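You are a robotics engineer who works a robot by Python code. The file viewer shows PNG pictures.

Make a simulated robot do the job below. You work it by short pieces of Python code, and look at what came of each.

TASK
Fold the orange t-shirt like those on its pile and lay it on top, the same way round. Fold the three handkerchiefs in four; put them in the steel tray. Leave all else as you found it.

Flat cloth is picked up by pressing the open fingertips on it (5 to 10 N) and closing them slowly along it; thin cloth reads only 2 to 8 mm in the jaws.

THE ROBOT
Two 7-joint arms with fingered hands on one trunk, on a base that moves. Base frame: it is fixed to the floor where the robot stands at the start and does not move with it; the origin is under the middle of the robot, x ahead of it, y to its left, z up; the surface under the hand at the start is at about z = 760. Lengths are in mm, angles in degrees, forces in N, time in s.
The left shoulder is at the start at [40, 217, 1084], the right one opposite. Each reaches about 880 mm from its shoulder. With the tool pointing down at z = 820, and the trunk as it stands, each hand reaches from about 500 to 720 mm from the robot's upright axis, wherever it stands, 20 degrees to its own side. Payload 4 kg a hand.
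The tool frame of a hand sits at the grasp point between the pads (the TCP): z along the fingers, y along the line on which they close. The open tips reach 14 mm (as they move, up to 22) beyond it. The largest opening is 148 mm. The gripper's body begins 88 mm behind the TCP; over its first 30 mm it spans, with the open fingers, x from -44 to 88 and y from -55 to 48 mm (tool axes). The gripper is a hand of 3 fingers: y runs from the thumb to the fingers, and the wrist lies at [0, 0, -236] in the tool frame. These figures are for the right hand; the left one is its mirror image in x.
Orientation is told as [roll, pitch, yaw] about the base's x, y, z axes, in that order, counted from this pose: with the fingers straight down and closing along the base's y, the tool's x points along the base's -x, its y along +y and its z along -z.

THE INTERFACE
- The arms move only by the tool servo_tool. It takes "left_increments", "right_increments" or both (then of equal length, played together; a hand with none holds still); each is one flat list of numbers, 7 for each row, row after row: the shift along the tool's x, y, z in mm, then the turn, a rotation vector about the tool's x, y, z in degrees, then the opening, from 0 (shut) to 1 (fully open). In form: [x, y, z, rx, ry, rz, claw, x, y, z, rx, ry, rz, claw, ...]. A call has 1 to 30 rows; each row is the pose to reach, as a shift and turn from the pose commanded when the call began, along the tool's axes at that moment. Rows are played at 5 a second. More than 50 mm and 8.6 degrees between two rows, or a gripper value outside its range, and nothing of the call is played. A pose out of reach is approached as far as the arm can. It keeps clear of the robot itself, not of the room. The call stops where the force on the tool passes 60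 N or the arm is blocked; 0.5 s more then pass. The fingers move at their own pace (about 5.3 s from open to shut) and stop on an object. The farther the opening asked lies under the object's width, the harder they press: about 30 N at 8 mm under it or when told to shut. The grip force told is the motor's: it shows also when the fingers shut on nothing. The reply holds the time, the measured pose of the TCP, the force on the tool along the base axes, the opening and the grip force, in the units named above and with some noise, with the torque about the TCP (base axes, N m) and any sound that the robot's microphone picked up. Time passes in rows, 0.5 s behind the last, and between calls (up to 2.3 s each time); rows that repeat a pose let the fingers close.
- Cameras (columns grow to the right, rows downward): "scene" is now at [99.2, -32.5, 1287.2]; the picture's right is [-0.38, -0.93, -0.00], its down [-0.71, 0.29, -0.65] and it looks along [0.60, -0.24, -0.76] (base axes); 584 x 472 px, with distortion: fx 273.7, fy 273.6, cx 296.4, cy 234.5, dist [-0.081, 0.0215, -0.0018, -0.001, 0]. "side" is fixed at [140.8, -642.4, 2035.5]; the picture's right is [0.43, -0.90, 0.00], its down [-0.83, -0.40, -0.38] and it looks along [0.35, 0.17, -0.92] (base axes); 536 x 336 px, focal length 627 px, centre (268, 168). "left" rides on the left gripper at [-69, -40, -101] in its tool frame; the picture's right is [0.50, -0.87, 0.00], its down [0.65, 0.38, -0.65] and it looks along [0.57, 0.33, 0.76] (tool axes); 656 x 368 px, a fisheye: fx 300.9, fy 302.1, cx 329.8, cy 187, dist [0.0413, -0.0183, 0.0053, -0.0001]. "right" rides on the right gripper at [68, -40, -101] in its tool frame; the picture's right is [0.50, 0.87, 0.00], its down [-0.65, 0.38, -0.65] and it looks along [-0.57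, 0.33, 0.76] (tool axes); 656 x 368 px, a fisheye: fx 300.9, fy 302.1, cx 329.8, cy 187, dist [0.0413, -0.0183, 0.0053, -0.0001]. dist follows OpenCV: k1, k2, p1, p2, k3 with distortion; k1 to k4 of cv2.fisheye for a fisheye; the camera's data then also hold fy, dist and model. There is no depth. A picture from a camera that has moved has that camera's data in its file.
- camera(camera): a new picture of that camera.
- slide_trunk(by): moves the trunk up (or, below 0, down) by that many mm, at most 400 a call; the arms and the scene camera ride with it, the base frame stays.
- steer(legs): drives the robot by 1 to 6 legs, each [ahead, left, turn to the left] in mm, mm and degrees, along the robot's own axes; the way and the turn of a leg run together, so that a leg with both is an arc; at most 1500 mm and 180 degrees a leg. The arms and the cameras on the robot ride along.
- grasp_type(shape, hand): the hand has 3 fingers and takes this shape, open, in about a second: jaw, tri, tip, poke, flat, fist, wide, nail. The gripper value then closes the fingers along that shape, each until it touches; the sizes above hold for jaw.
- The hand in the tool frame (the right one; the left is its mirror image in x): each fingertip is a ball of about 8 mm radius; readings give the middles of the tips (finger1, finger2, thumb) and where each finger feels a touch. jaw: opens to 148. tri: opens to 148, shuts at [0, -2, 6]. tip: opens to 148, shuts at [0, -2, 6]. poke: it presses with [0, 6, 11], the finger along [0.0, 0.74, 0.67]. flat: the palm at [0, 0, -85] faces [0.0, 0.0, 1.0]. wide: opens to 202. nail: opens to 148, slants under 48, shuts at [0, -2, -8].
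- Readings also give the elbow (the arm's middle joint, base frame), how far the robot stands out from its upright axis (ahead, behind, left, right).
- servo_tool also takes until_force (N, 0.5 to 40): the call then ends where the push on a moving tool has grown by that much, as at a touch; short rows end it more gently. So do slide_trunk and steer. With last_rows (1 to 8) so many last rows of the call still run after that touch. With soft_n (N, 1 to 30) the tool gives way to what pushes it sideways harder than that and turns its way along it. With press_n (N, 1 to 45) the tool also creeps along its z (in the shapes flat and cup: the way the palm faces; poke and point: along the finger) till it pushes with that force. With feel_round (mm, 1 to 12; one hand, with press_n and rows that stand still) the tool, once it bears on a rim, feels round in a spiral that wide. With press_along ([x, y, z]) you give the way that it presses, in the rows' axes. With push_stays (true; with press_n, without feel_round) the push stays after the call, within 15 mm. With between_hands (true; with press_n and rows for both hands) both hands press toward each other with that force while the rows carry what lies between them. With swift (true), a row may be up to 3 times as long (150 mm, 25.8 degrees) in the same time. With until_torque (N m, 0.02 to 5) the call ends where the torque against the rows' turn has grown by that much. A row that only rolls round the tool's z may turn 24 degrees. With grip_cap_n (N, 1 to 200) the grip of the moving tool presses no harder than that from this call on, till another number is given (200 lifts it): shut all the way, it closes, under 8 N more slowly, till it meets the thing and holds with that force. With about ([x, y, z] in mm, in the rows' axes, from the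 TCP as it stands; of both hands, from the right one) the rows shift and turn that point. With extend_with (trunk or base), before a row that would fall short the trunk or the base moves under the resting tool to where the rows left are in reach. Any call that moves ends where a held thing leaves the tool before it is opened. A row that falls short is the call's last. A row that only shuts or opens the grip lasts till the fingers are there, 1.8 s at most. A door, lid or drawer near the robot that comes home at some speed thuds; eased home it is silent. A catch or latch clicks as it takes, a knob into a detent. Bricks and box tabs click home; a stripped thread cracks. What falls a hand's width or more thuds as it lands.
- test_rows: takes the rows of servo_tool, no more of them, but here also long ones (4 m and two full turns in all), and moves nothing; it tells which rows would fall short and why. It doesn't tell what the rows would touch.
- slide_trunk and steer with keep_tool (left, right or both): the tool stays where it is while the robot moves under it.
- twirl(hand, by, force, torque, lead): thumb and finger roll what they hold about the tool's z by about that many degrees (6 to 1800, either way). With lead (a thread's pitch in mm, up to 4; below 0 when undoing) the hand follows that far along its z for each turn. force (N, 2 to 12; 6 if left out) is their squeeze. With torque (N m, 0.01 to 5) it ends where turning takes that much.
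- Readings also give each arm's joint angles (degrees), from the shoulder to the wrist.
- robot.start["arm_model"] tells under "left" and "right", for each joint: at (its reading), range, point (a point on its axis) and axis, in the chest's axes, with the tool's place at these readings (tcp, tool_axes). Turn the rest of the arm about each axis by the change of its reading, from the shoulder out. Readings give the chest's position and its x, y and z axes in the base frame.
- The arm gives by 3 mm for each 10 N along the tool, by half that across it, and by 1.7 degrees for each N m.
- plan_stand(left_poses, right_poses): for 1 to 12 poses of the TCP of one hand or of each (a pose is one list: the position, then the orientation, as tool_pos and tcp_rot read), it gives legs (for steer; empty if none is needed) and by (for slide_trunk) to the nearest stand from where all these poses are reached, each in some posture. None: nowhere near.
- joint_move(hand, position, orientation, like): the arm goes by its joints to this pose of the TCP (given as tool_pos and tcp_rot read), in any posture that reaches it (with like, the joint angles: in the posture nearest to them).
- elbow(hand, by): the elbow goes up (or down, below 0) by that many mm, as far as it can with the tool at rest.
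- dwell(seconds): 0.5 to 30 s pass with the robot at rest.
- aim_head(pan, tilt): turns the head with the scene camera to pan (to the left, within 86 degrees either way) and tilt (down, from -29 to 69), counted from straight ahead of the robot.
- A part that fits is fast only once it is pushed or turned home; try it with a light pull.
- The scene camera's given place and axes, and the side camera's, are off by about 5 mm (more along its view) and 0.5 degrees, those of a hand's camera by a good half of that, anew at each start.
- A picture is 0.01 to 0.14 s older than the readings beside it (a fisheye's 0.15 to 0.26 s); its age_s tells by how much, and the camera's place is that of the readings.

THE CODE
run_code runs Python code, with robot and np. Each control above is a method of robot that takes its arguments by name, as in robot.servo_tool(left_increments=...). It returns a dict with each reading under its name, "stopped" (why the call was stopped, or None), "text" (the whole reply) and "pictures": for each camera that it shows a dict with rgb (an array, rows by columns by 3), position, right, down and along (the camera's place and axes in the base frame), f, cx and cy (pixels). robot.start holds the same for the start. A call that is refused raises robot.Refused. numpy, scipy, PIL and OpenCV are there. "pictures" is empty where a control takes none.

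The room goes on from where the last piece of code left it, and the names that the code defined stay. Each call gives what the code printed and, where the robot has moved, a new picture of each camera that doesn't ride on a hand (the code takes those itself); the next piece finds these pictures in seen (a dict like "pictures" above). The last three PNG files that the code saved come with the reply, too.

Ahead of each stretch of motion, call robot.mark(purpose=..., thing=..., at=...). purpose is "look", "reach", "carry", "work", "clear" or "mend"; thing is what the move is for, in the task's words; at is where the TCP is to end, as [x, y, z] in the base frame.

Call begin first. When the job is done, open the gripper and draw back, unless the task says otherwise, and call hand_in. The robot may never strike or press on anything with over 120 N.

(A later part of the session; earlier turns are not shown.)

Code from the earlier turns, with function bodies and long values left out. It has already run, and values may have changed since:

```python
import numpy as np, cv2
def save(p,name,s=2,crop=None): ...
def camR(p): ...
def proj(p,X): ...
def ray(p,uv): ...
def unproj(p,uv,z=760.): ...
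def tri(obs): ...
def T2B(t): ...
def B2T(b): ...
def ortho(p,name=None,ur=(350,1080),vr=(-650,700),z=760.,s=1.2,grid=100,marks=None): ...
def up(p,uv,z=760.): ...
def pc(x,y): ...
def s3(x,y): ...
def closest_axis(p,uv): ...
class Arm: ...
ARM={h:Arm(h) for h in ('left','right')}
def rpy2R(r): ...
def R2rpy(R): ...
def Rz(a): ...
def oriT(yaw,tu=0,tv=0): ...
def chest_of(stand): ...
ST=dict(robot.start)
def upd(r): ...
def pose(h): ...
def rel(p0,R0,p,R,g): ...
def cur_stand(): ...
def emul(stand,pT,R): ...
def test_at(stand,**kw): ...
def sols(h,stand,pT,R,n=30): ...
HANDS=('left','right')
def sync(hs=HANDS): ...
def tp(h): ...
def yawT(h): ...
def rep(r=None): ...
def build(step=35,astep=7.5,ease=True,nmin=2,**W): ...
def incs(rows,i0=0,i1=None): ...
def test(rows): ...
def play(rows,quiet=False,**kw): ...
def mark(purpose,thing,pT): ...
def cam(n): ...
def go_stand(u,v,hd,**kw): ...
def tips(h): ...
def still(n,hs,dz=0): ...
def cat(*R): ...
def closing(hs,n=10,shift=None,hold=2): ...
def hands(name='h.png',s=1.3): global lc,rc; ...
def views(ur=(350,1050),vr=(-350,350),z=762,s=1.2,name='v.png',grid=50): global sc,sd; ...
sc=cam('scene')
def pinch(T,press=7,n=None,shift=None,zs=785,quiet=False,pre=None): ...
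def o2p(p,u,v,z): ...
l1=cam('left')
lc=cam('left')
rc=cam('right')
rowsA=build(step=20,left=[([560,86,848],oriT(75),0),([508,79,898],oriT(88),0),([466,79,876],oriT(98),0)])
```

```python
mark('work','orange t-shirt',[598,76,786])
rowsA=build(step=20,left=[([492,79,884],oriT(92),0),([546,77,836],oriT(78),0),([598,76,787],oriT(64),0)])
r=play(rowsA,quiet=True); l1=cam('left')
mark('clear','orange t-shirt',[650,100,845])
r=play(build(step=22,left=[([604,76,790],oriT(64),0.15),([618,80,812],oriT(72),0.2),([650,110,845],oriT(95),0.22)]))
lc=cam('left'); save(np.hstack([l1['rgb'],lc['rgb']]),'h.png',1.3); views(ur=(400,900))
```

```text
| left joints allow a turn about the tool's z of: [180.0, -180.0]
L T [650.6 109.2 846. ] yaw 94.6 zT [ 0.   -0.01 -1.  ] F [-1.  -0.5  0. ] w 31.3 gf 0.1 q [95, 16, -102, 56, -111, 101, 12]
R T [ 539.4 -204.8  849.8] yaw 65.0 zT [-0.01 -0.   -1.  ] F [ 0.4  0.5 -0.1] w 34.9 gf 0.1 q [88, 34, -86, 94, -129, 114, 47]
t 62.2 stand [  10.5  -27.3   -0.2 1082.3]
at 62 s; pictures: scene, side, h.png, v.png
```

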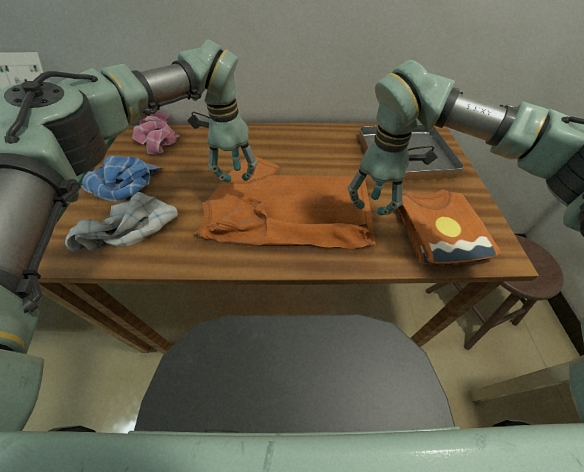

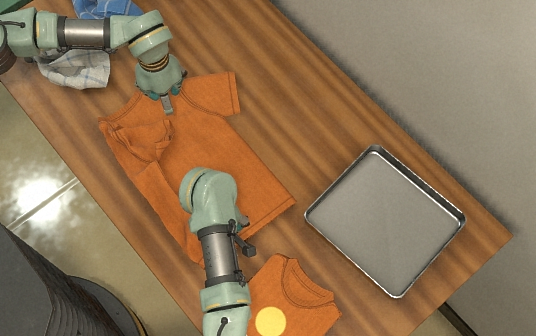

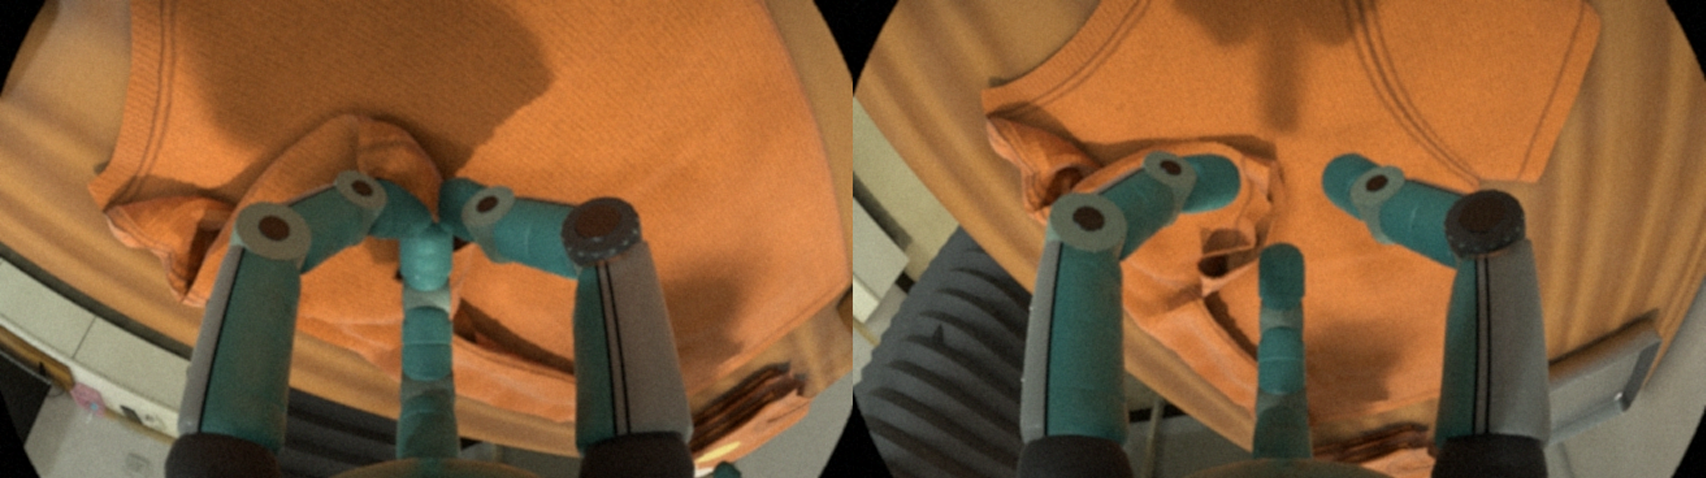

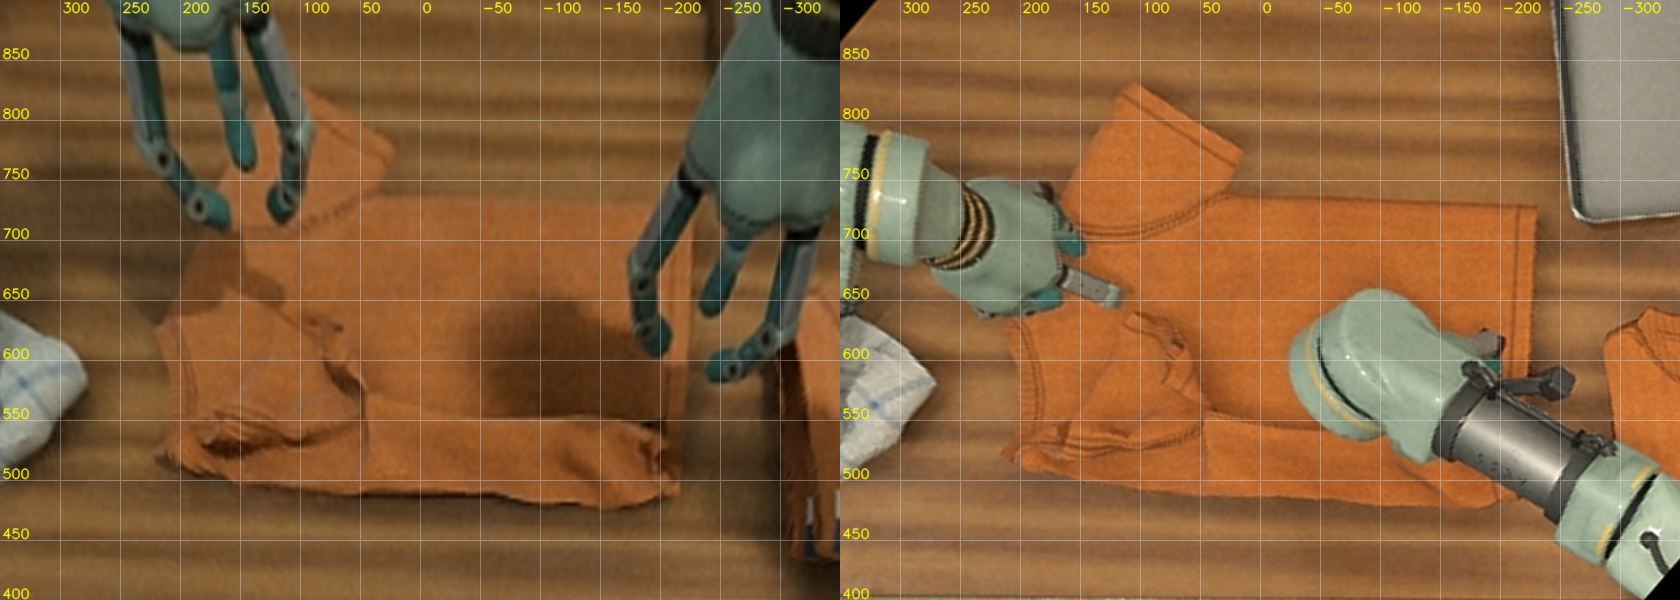

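```python
mark('reach','orange t-shirt',[808,97,778])
go_stand(135,-40,0)
rows=build(step=25,left=[([806,96,803],oriT(103),0.17)],right=[([712,-211,803],oriT(67),0.17)])
if test(rows):
    r=play(rows); hands()
    a=ortho(lc,None,ur=(740,880),vr=(20,180),z=763,s=4,grid=25,marks=tips('left'))
    b=ortho(rc,None,ur=(640,780),vr=(-290,-130),z=763,s=4,grid=25,marks=tips('right'))
    save(np.hstack([a,b]),'a.png',1)
```

```text
L T [775.3  99.8 846. ] yaw 95.1 zT [ 0. -0. -1.] F [-0.2  0.1  0.2] w 31.3 gf 0.1 q [95, 17, -102, 57, -111, 100, 13]
R T [ 665.4 -214.9  850.1] yaw 65.2 zT [-0.01 -0.   -1.  ] F [ 0.7 -0.2 -0.3] w 34.9 gf 0.0 q [88, 34, -86, 94, -129, 114, 47]
t 64.4 stand [ 141.2  -40.    -0.3 1082.3]
test 5 rows: every row is in reach
  | left joints allow a turn about the tool's z of: [180.0, -170.0]
  | right joints allow a turn about the tool's z of: [150.0, -220.0]
L T [806.2  96.1 803.1] yaw 102.9 zT [ 0.  0. -1.] F [-0.7  0.2  1.2] w 25.1 gf 0.1 q [90, 9, -102, 38, -111, 98, 12]
R T [ 712.4 -211.1  802.3] yaw 67.0 zT [ 0.  0. -1.] F [ 0.4 -0.   0.4] w 23.6 gf 0.1 q [84, 29, -87, 81, -130, 108, 40]
t 66.6 stand [ 141.1  -40.    -0.3 1082.3]
at 67 s; pictures: scene, side, h.png, a.png
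```

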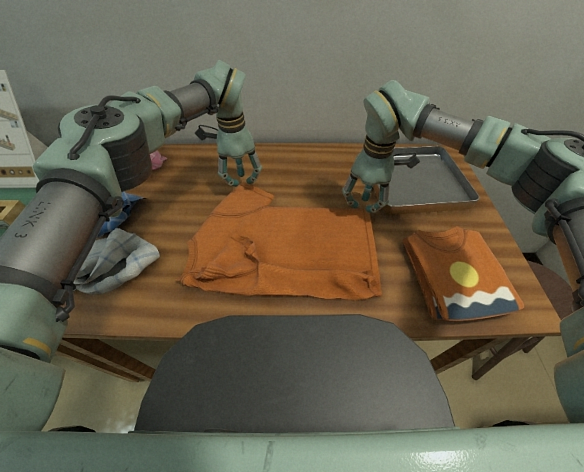

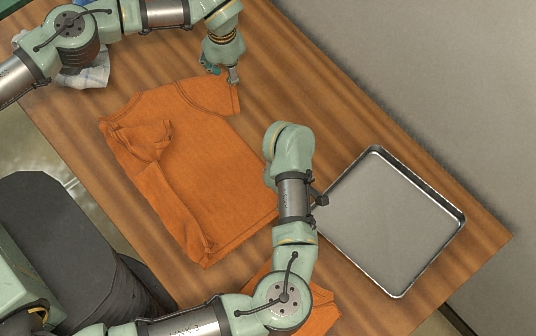

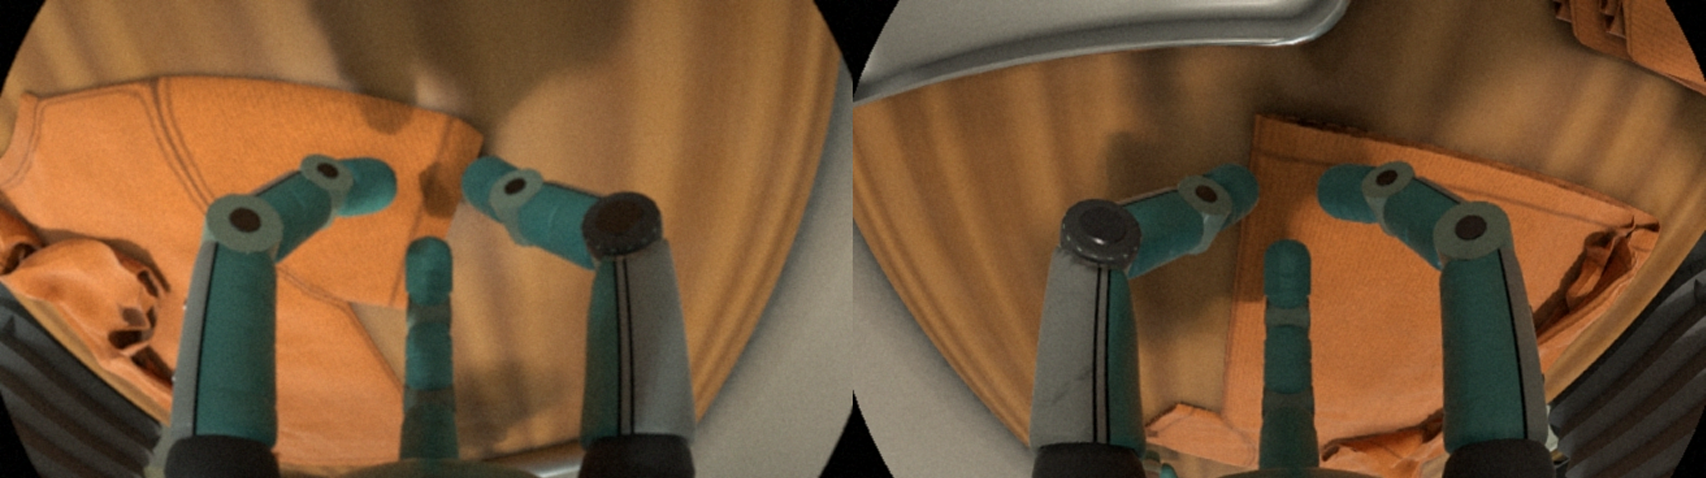

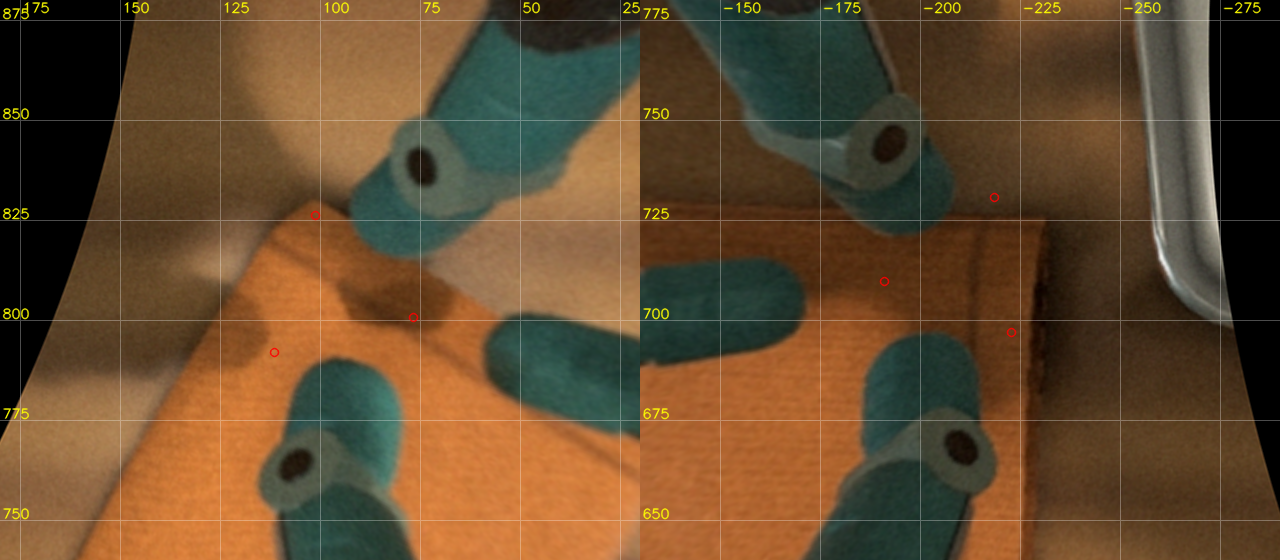

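```python
r=pinch({'left':(809,97,103,783),'right':(710,-212,67,783)},press=6,shift={'left':(-4,-3,0),'right':(-3,4,0)})
l1=cam('left'); r1=cam('right')
mark('work','orange t-shirt',[785,95,812])
r=play(build(step=14,left=[([785,95,812],oriT(103),0)],right=[([692,-208,800],oriT(70),0)])); hands()
save(np.hstack([l1['rgb'],r1['rgb']]),'a.png',1.3)
```

```text
| left joints allow a turn about the tool's z of: [180.0, -160.0]
  | right joints allow a turn about the tool's z of: [150.0, -220.0]
L T [805.4  94.5 772.8] yaw 102.9 zT [ 0.01  0.   -1.  ] F [0.9 0.6 5.7] w 14.8 gf 30.3 q [87, 8, -102, 36, -111, 95, 12]
R T [ 708.2 -208.8  772.5] yaw 67.0 zT [ 0.01 -0.   -1.  ] F [ 1.4 -1.6  5.2] w 14.2 gf 30.2 q [81, 29, -87, 81, -131, 105, 42]
t 71.1 stand [ 141.1  -40.    -0.3 1082.4]
  | left joints allow a turn about the tool's z of: [190.0, -160.0]
  | right joints allow a turn about the tool's z of: [150.0, -220.0]
L T [784.   94.7 811.9] yaw 102.9 zT [-0. -0. -1.] F [-0.1  0.3 -0.2] w 14.8 gf 29.8 q [92, 14, -102, 51, -111, 98, 20]
R T [ 691.4 -207.1  798.7] yaw 69.8 zT [-0.  0. -1.] F [ 0.5  0.3 -0.1] w 14.0 gf 29.3 q [84, 31, -88, 86, -130, 108, 41]
t 72.9 stand [ 141.1  -40.    -0.3 1082.3]
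at 73 s; pictures: scene, side, h.png, a.png
```

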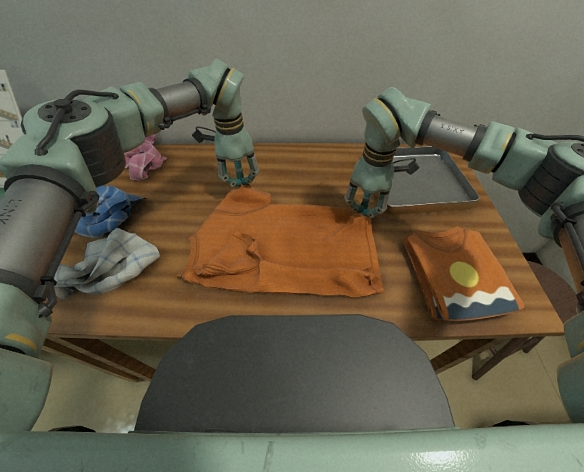

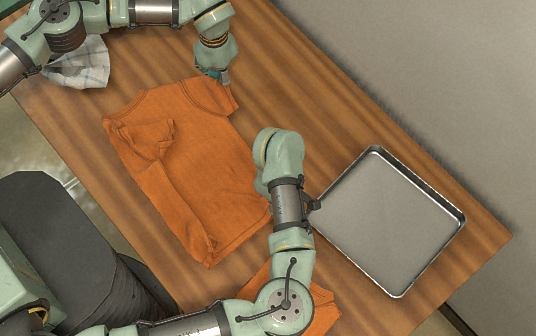

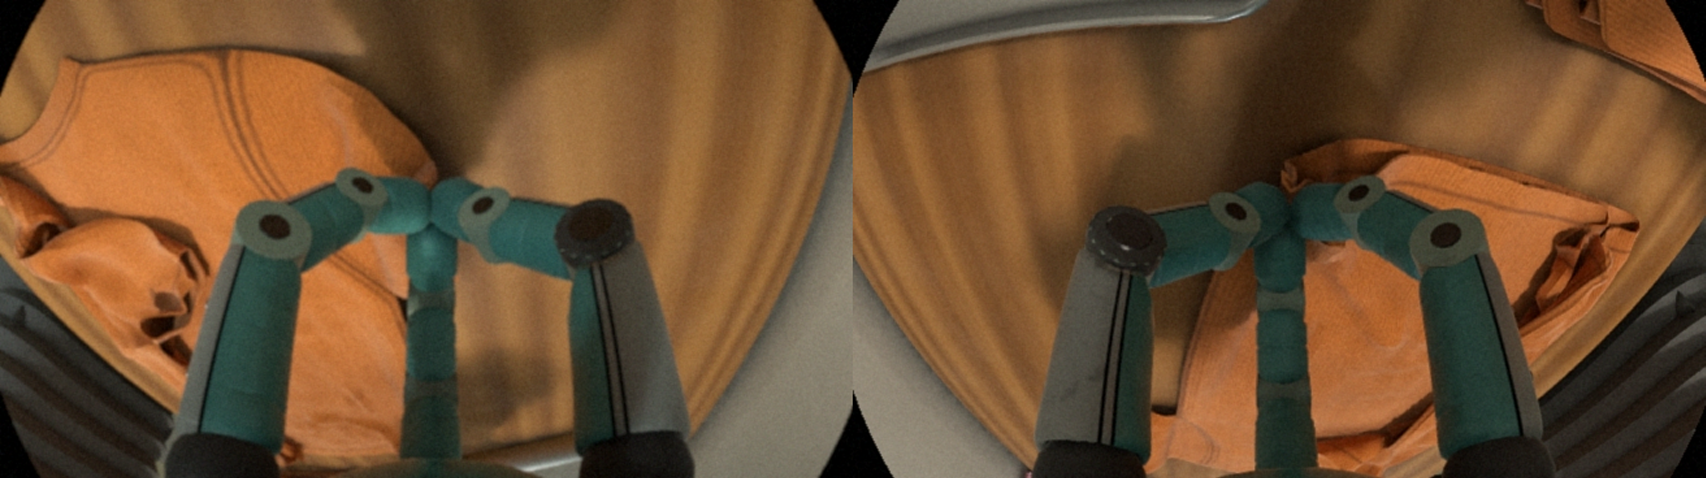

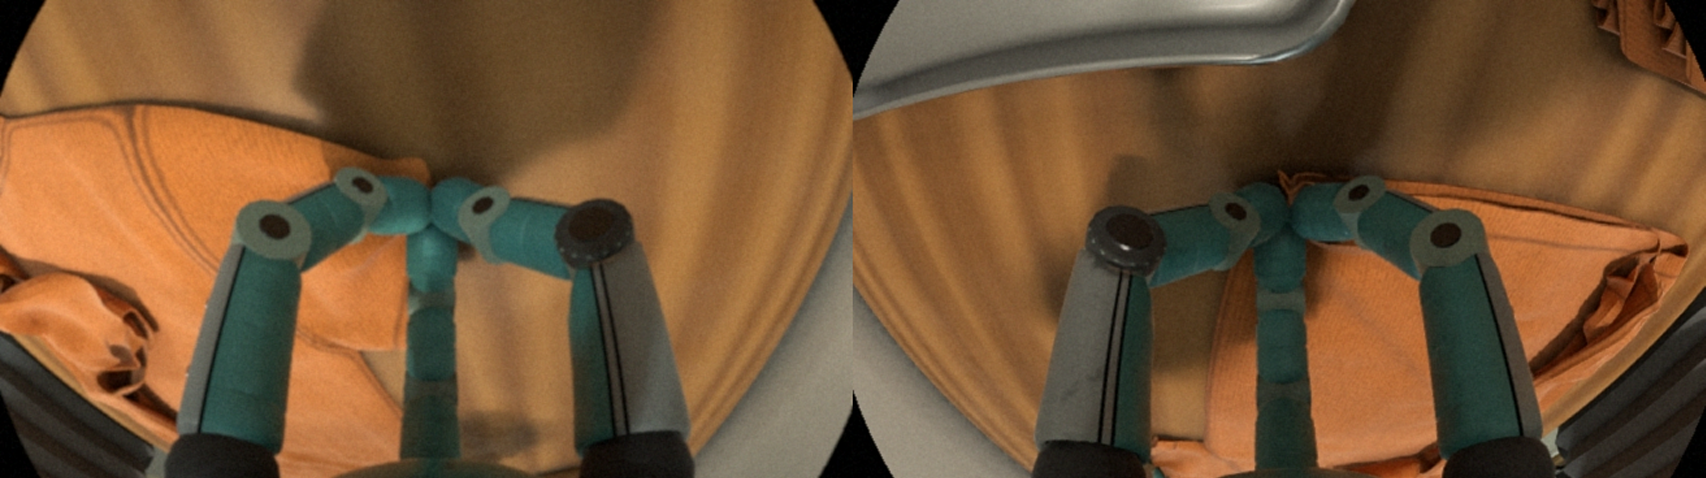

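```python
views(ur=(430,880),vr=(-300,260),s=1.5)
```

```text
at 73 s; pictures: v.png
```

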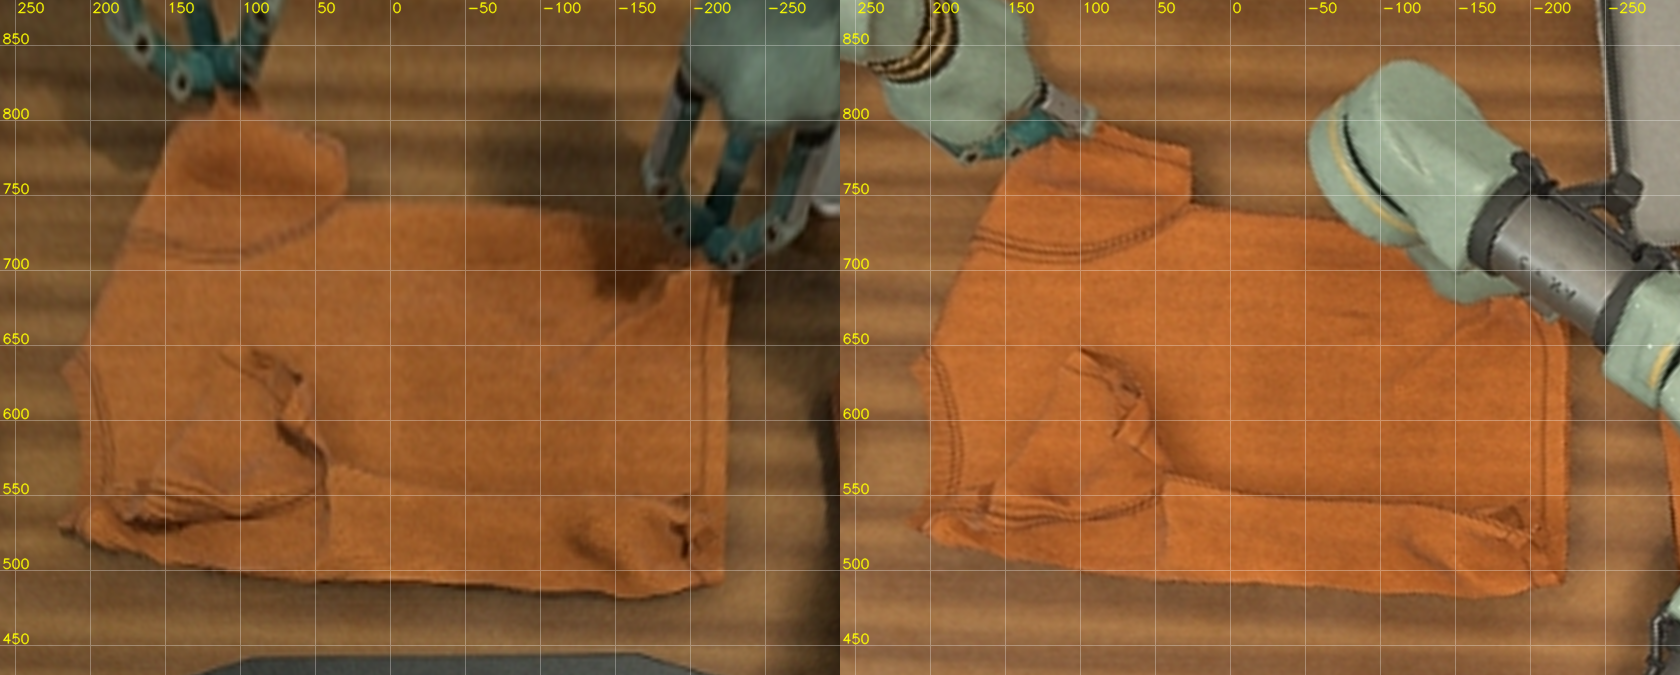

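```python
sync()
mark('work','orange t-shirt',[558,102,792])
rows=build(step=22,left=[([725,96,862],oriT(98),0),([670,98,902],oriT(90),0),([612,100,848],oriT(84),0),([558,102,794],oriT(77),0)],
           right=[([676,-207,808],oriT(76,4),0),([660,-207,816],oriT(84,10),0),([645,-207,803],oriT(92,16),0),([630,-207,786],oriT(98,22),0)])
if test(rows):
    r=play(rows); hands(); views(ur=(430,780),vr=(-300,260),s=1.5)
```

```text
test 16 rows: every row is in reach
  | left joints allow a turn about the tool's z of: [220.0, -160.0]
  | right joints allow a turn about the tool's z of: [140.0, -260.0]
L T [558.2 101.8 794.8] yaw 77.4 zT [-0.  0. -1.] F [0.4 0.1 0.6] w 14.6 gf 30.0 q [92, 36, -103, 119, -122, 94, 42]
R T [ 629.3 -207.2  786.6] yaw 98.6 zT [ 0.37 -0.   -0.93] F [ 0.6 -1.6 -0.1] w 14.0 gf 30.2 q [82, 41, -95, 122, -153, 99, 46]
t 77.3 stand [ 141.1  -40.    -0.3 1082.3]
at 78 s; pictures: scene, side, h.png, v.png
```

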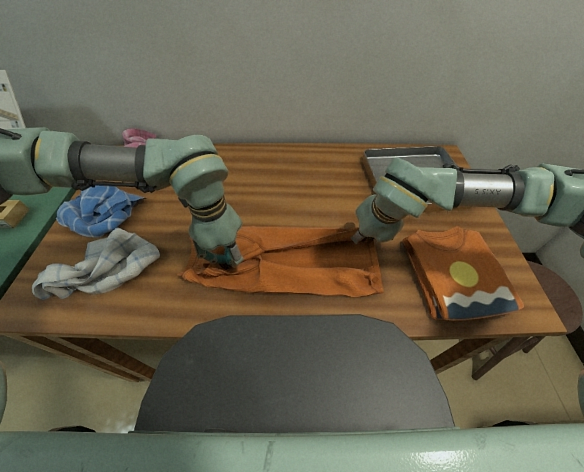

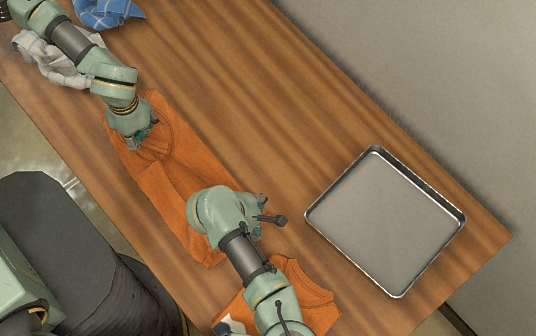

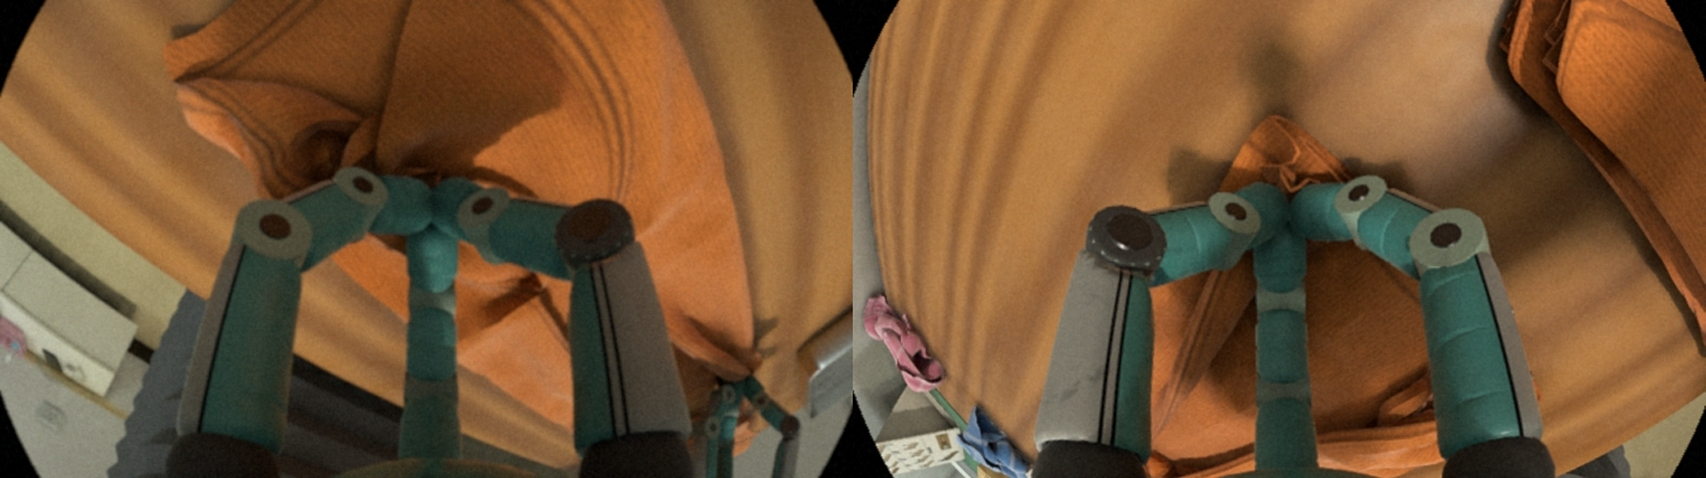

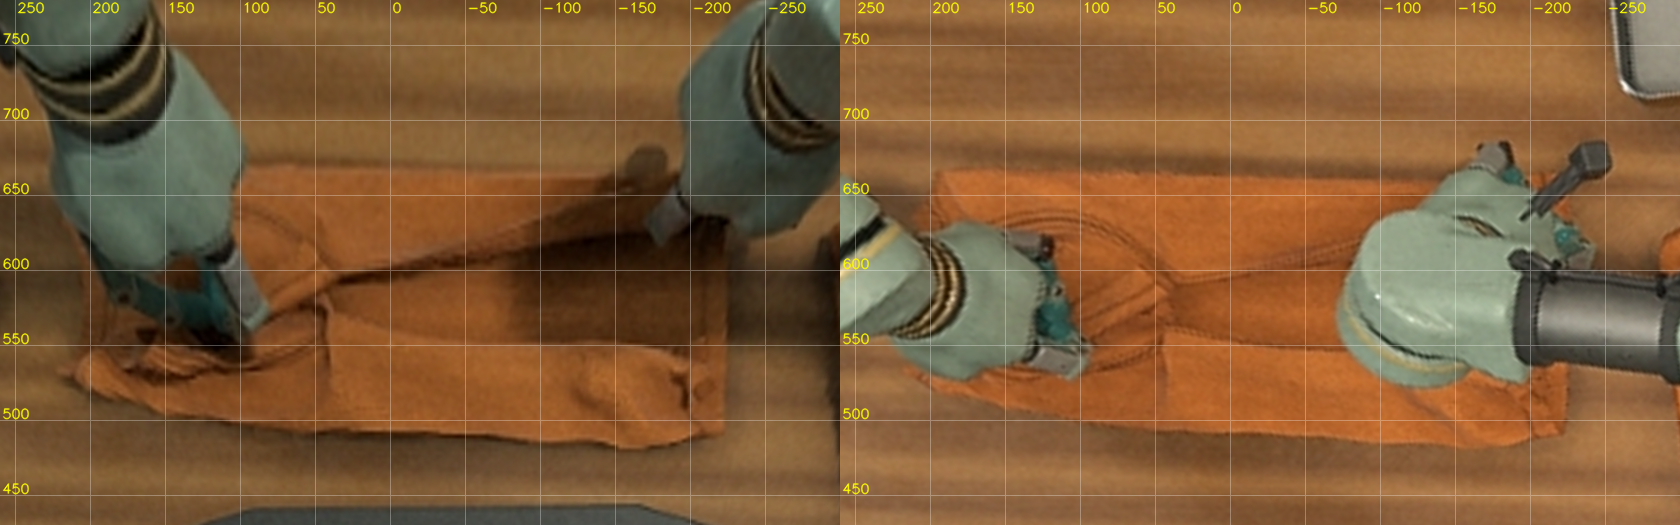

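```python
mark('clear','orange t-shirt',[550,60,850])
rows=build(step=22,left=[([557,102,793],oriT(77),0),([551,102,796],oriT(77),0.15),([545,95,820],oriT(77),0.19),([560,50,860],oriT(70),0.2)],
           right=[([618,-208,786],oriT(98,24),0),([606,-208,789],oriT(98,24),0.15),([596,-208,812],oriT(98,14),0.19),([570,-225,850],oriT(98,0),0.2)])
if test(rows):
    r=play(rows); hands(); views(ur=(430,780),vr=(-300,260),s=1.5)
```

```text
test 11 rows: every row is in reach
  | left joints allow a turn about the tool's z of: [210.0, -170.0]
  | right joints allow a turn about the tool's z of: [170.0, -210.0]
L T [561.   49.  860.2] yaw 70.4 zT [-0.  0. -1.] F [0.3 0.7 0.1] w 28.2 gf 0.1 q [99, 28, -99, 116, -115, 99, 36]
R T [ 570.  -225.3  850.6] yaw 98.2 zT [ 0.  0. -1.] F [ 0.4 -0.2 -0.1] w 29.6 gf 0.1 q [90, 43, -89, 118, -125, 110, 31]
t 80.6 stand [ 141.1  -40.    -0.3 1082.3]
at 81 s; pictures: scene, side, h.png, v.png
```

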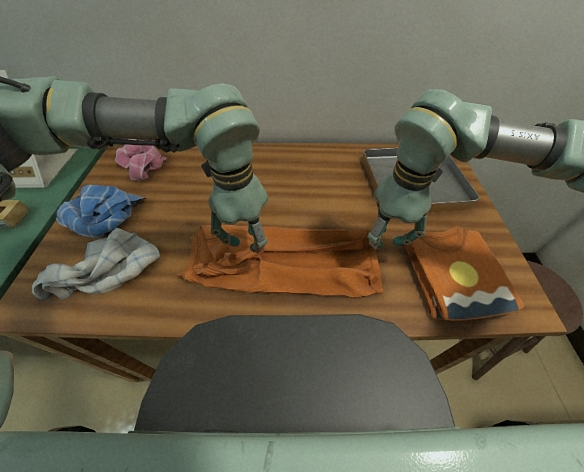

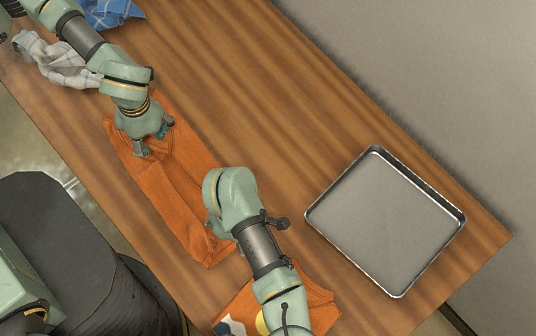

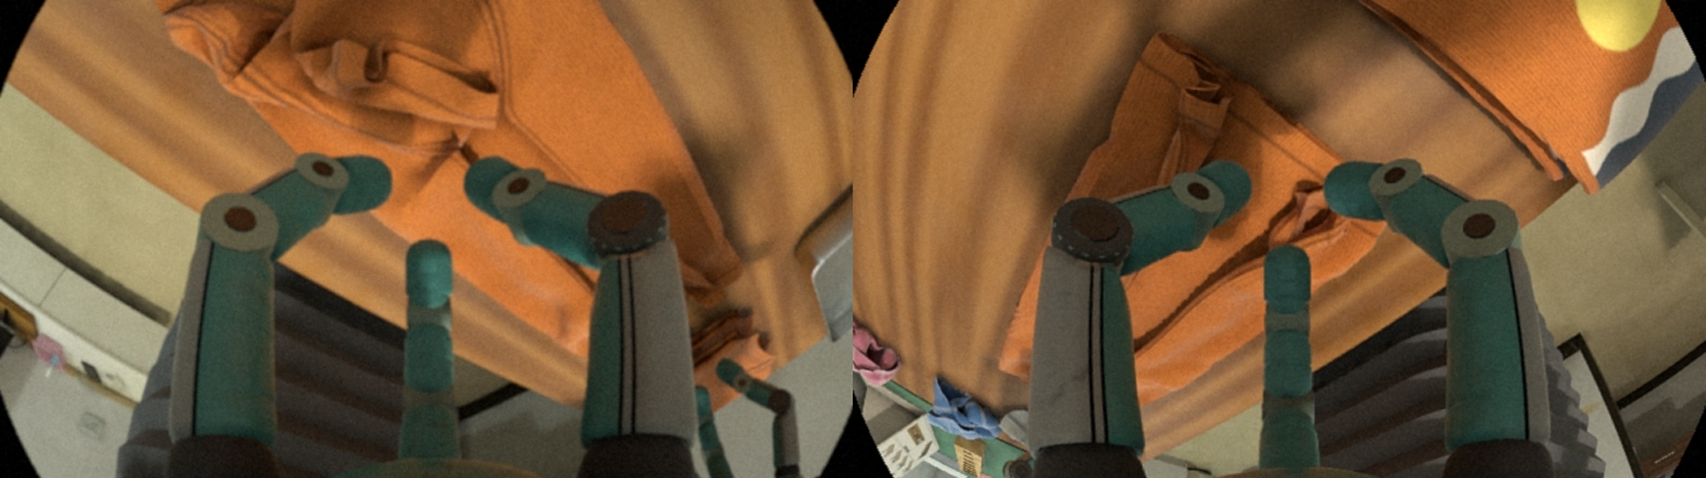

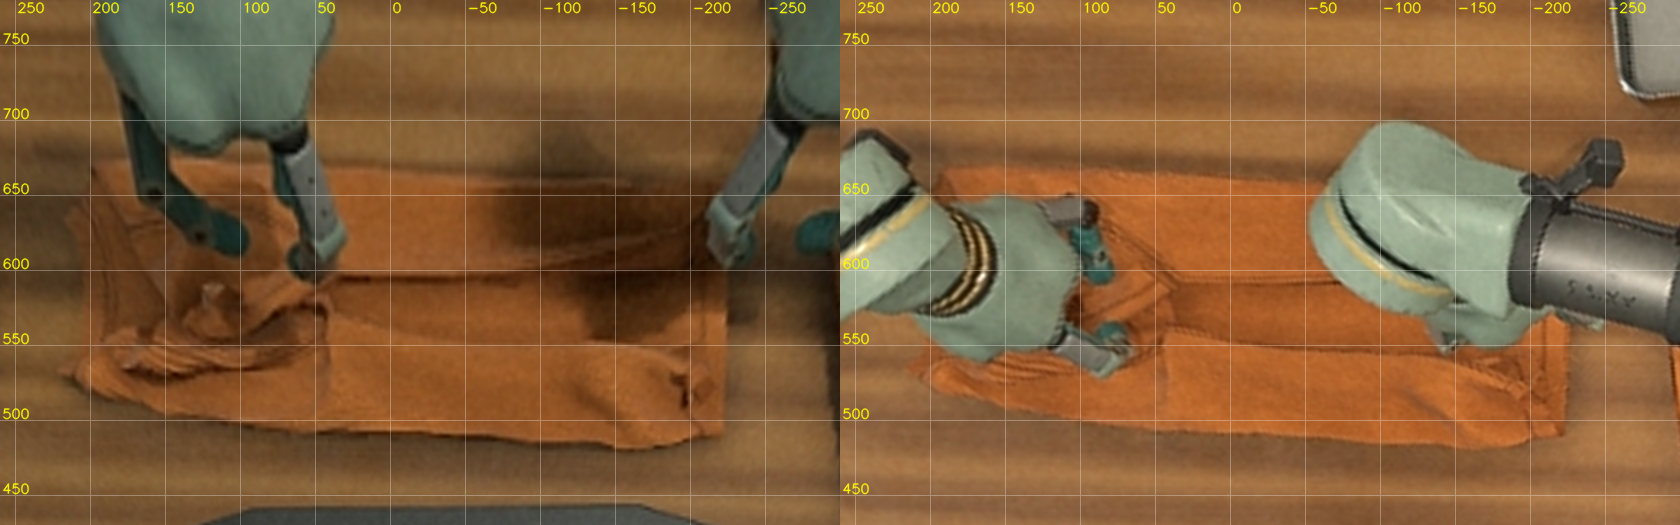

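```python
def half(yl,yr,dyl=0,dyr=0):
    L=[((648,-150,860),oriT(yl)),((648,-208,800),oriT(yl)),((648,-208,772),oriT(yl)),((650,-100,875),oriT(yl+dyl*.25)),((652,-4,950),oriT(yl+dyl*.5)),((653,80,875),oriT(yl+dyl*.75)),((654,160,795),oriT(yl+dyl)),((654,20,800),oriT(yl))]
    R=[((505,-225,860),oriT(yr)),((505,-208,800),oriT(yr)),((505,-208,772),oriT(yr)),((507,-100,875),oriT(yr+dyr*.25)),((509,-4,950),oriT(yr+dyr*.5)),((510,80,875),oriT(yr+dyr*.75)),((511,160,795),oriT(yr+dyr)),((511,20,800),oriT(yr))]
    return dict(left=L,right=R)
def short(r): return ' / '.join(l for l in r['text'].split('\n') if 'fingertips at the last' not in l)
for st in [(141,-40,0,1082),(135,0,-20,1082),(130,40,-35,1082),(130,60,-45,1082)]:
    for yr in (75,-45):
        print(st,yr,short(test_at(st,**half(45,yr))))
```

```text
(141, -40, 0, 1082) 75 every row is in reach
(141, -40, 0, 1082) -45 right hand would fall short: row 7, 8 (row 7: joint 5, 7 at its end (1 is at the shoulder); short by 114.0 mm and 1.0 degrees; the last pose is in reach with the trunk moved by 250.0 mm; with extend_with the robot looks for a place from which the rows are in reach)
(135, 0, -20, 1082) 75 right hand would fall short: row 7 (row 7: joint 2 at its end (1 is at the shoulder); short by 67.0 mm and 1.0 degrees; the last pose is in reach with the trunk moved by 250.0 mm; with extend_with the robot looks for a place from which the rows are in reach)
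(135, 0, -20, 1082) -45 right hand would fall short: row 7, 8 (row 7: joint 2, 7 at its end (1 is at the shoulder); short by 76.0 mm and 0.0 degrees; the last pose is in reach with the trunk moved by 200.0 mm; with extend_with the robot looks for a place from which the rows are in reach)
(130, 40, -35, 1082) 75 right hand would fall short: row 6, 7, 8 (row 6: joint 2 at its end (1 is at the shoulder); short by 30.0 mm and 1.0 degrees; the last pose is in reach with the trunk moved by -50.0 mm; with extend_with the robot looks for a place from which the rows are in reach)
(130, 40, -35, 1082) -45 right hand would fall short: row 6, 7, 8 (row 6: joint 2, 7 at its end (1 is at the shoulder); short by 30.0 mm and 1.0 degrees; the last pose is in reach with the trunk moved by -50.0 mm; with extend_with the robot looks for a place from which the rows are in reach)
(130, 60, -45, 1082) 75 right hand would fall short: row 6, 7, 8 (row 6: joint 2 at its end (1 is at the shoulder); short by 92.0 mm and 0.0 degrees; no clear posture reaches the last pose from here; it does with the base 71.0 mm ahead and 71.0 to the left; it does with the tool turned by [2.0, -15.0, 0.0] degrees about the base axes; with extend_with the robot looks for a place from which the rows are in reach)
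(130, 60, -45, 1082) -45 right hand would fall short: row 6, 7, 8 (row 6: joint 2 at its end (1 is at the shoulder); short by 92.0 mm and 0.0 degrees; no clear posture reaches the last pose from here; it does with the base 71.0 mm ahead and 71.0 to the left; it does with the tool turned by [14.0, -6.0, 0.0] degrees about the base axes; with extend_with the robot looks for a place from which the rows are in reach)
at 81 s; pictures: scene, side
```

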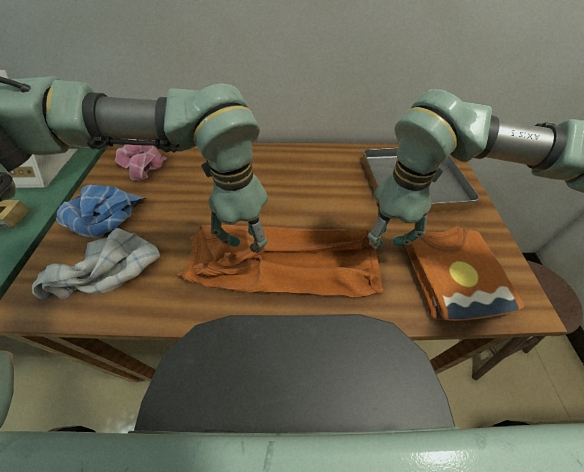

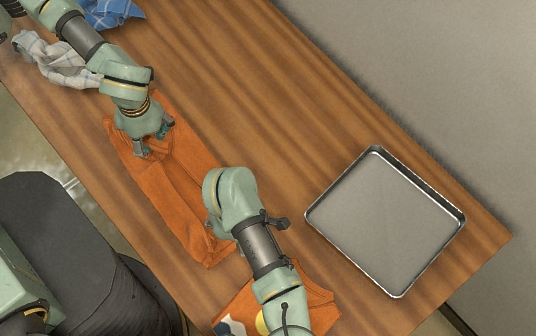

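```python
st=cur_stand()
for du in (143,125,110,90,60):
    print(du,short(test_at(st,left=[((654,160,795),oriT(45))],right=[((654-du,160,795),oriT(75))])))
lib6=r'''
def segd(a0,a1,b0,b1):
    t=np.linspace(0,1,12)[:,None]; A=a0+(a1-a0)*t; d=b1-b0; s=np.clip((A-b0)@d/max(d@d,1e-9),0,1)
    return np.linalg.norm(A-(b0+s[:,None]*d),axis=1).min()
def caps(h,q,c,Rc):
    x,R,P,A=ARM[h].fk(q); W=lambda p:c+Rc@p; sx=1 if h=='right' else -1
    return dict(up=(W(P[1]),W(P[3]),58),fore=(W(P[3]),W(P[5]),45),wrist=(W(P[5]),W(P[5]+1e-3),68),
        hand=(W(P[5]),W(x-110*R[:,2]),45),palm=(W(x-110*R[:,2]),W(x-45*R[:,2]),54),cam=(W(x+R@[sx*40,-23,-118]),W(x+R@[sx*74,-43,-108]),18))
def clear(rows,stand=None,every=2,q0=None,show=True):
    if stand is None: c=np.array(ST['chest position']); Rc=np.array(ST['chest axes']).T
    else: c,Rc=chest_of(stand)
    q={h:np.array(ST[h+'_joint angles'],float) if q0 is None else q0[h] for h in HANDS}; N=len(next(iter(rows.values()))); worst=(1e9,); emax=0
    for i in list(range(0,N,every))+[N-1]:
        for h in rows:
            p,R,g=rows[h][i]; q[h],e=ARM[h].ik(Rc.T@(p-c),Rc.T@R,q[h],mar=1); emax=max(emax,e)
        CL=caps('left',q['left'],c,Rc); CR=caps('right',q['right'],c,Rc)
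        for a,A in CL.items():
            for b,B in CR.items():
                d=segd(A[0],A[1],B[0],B[1])-A[2]-B[2]
                if d<worst[0]: worst=(round(d),i,a,b)
    if show: print('clearance',worst,'ik err',round(emax,1),{h:q[h].round().astype(int).tolist() for h in q})
    return worst,q
def wp(L,g=0): return [(a,b,g) for a,b in L]
'''
open('lib6.py','w').write(lib6); exec(lib6)
H=half(45,75)
clear(build(left=wp(H['left'][:7]),right=wp(H['right'][:7])))
clear(build(left=wp(H['left'][:3]),right=wp(H['right'][:3])))
```

```text
143 every row is in reach
125 every row is in reach
110 right hand would fall short: row 1 (row 1: the arm would meet the other arm; short by 49.0 mm and 3.0 degrees; no clear posture reaches the last pose from here; it does with the base 100.0 mm ahead and 0.0 to the left; it does with the tool turned by [3.0, -30.0, 0.0] degrees about the base axes; with extend_with the robot looks for a place from which the rows are in reach)
90 right hand would fall short: row 1 (row 1: the arm would meet the other arm; short by 93.0 mm and 6.0 degrees; no clear posture reaches the last pose from here; it does with the base 100.0 mm ahead and 0.0 to the left and the trunk moved by -150.0; it does with the tool turned by [3.0, -30.0, 0.0] degrees about the base axes; with extend_with the robot looks for a place from which the rows are in reach)
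60 right hand would fall short: row 1 (row 1: the arm would meet the other arm; short by 107.0 mm and 7.0 degrees; no clear posture reaches the last pose from here; it does with the base 200.0 mm ahead and 0.0 to the left; with extend_with the robot looks for a place from which the rows are in reach)
clearance (2, 25, 'fore', 'wrist') ik err 0.4 {'left': [96, 37, -108, 96, -113, 89, -13], 'right': [81, -17, -90, 80, -135, 111, 76]}
clearance (7, 11, 'wrist', 'wrist') ik err 0.4 {'left': [88, -19, -105, 49, -110, 93, -6], 'right': [77, 43, -89, 129, -138, 109, 66]}
at 81 s; pictures: scene, side
```

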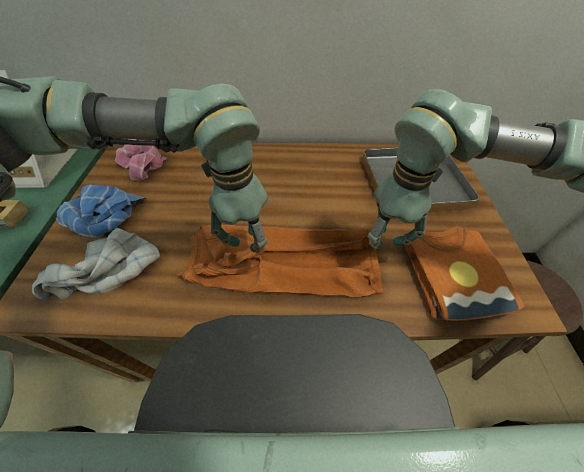

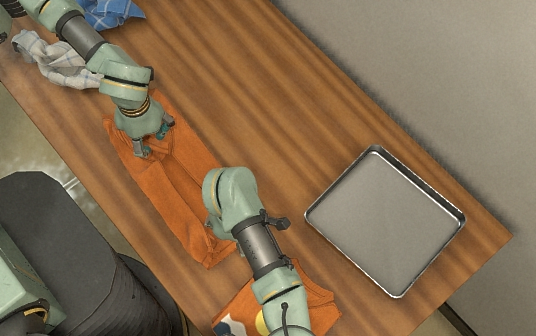

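```python
mark('reach','orange t-shirt',[647,-209,778])
rows=build(step=32,left=[([635,-60,855],oriT(60),0.17),([649,-208,808],oriT(45),0.17)],right=[([512,-222,845],oriT(85),0.17),([503,-209,808],oriT(75),0.17)])
clear(rows)
if test(rows):
    r=play(rows); hands()
    a=ortho(lc,None,ur=(580,720),vr=(-280,-130),z=766,s=4,grid=25,marks=tips('left'))
    b=ortho(rc,None,ur=(440,580),vr=(-280,-130),z=766,s=4,grid=25,marks=tips('right'))
    save(np.hstack([a,b]),'a.png',1)
```

```text
clearance (9, 11, 'wrist', 'wrist') ik err 0.5 {'left': [92, -18, -104, 50, -109, 96, -7], 'right': [81, 43, -87, 131, -134, 112, 66]}
test 12 rows: every row is in reach
  | left joints allow a turn about the tool's z of: [160.0, -190.0]
  | right joints allow a turn about the tool's z of: [130.0, -260.0]
L T [ 650.7 -209.3  808.7] yaw 45.5 zT [ 0.  0. -1.] F [-0.5  0.4  0.2] w 26.2 gf 0.0 q [92, -18, -104, 52, -108, 96, -5]
R T [ 502.7 -210.3  808.7] yaw 75.4 zT [-0.01  0.   -1.  ] F [ 0.3 -0.6 -0.1] w 25.0 gf 0.1 q [81, 43, -87, 132, -134, 113, 66]
t 84.2 stand [ 141.1  -40.    -0.3 1082.3]
at 84 s; pictures: scene, side, h.png, a.png
```

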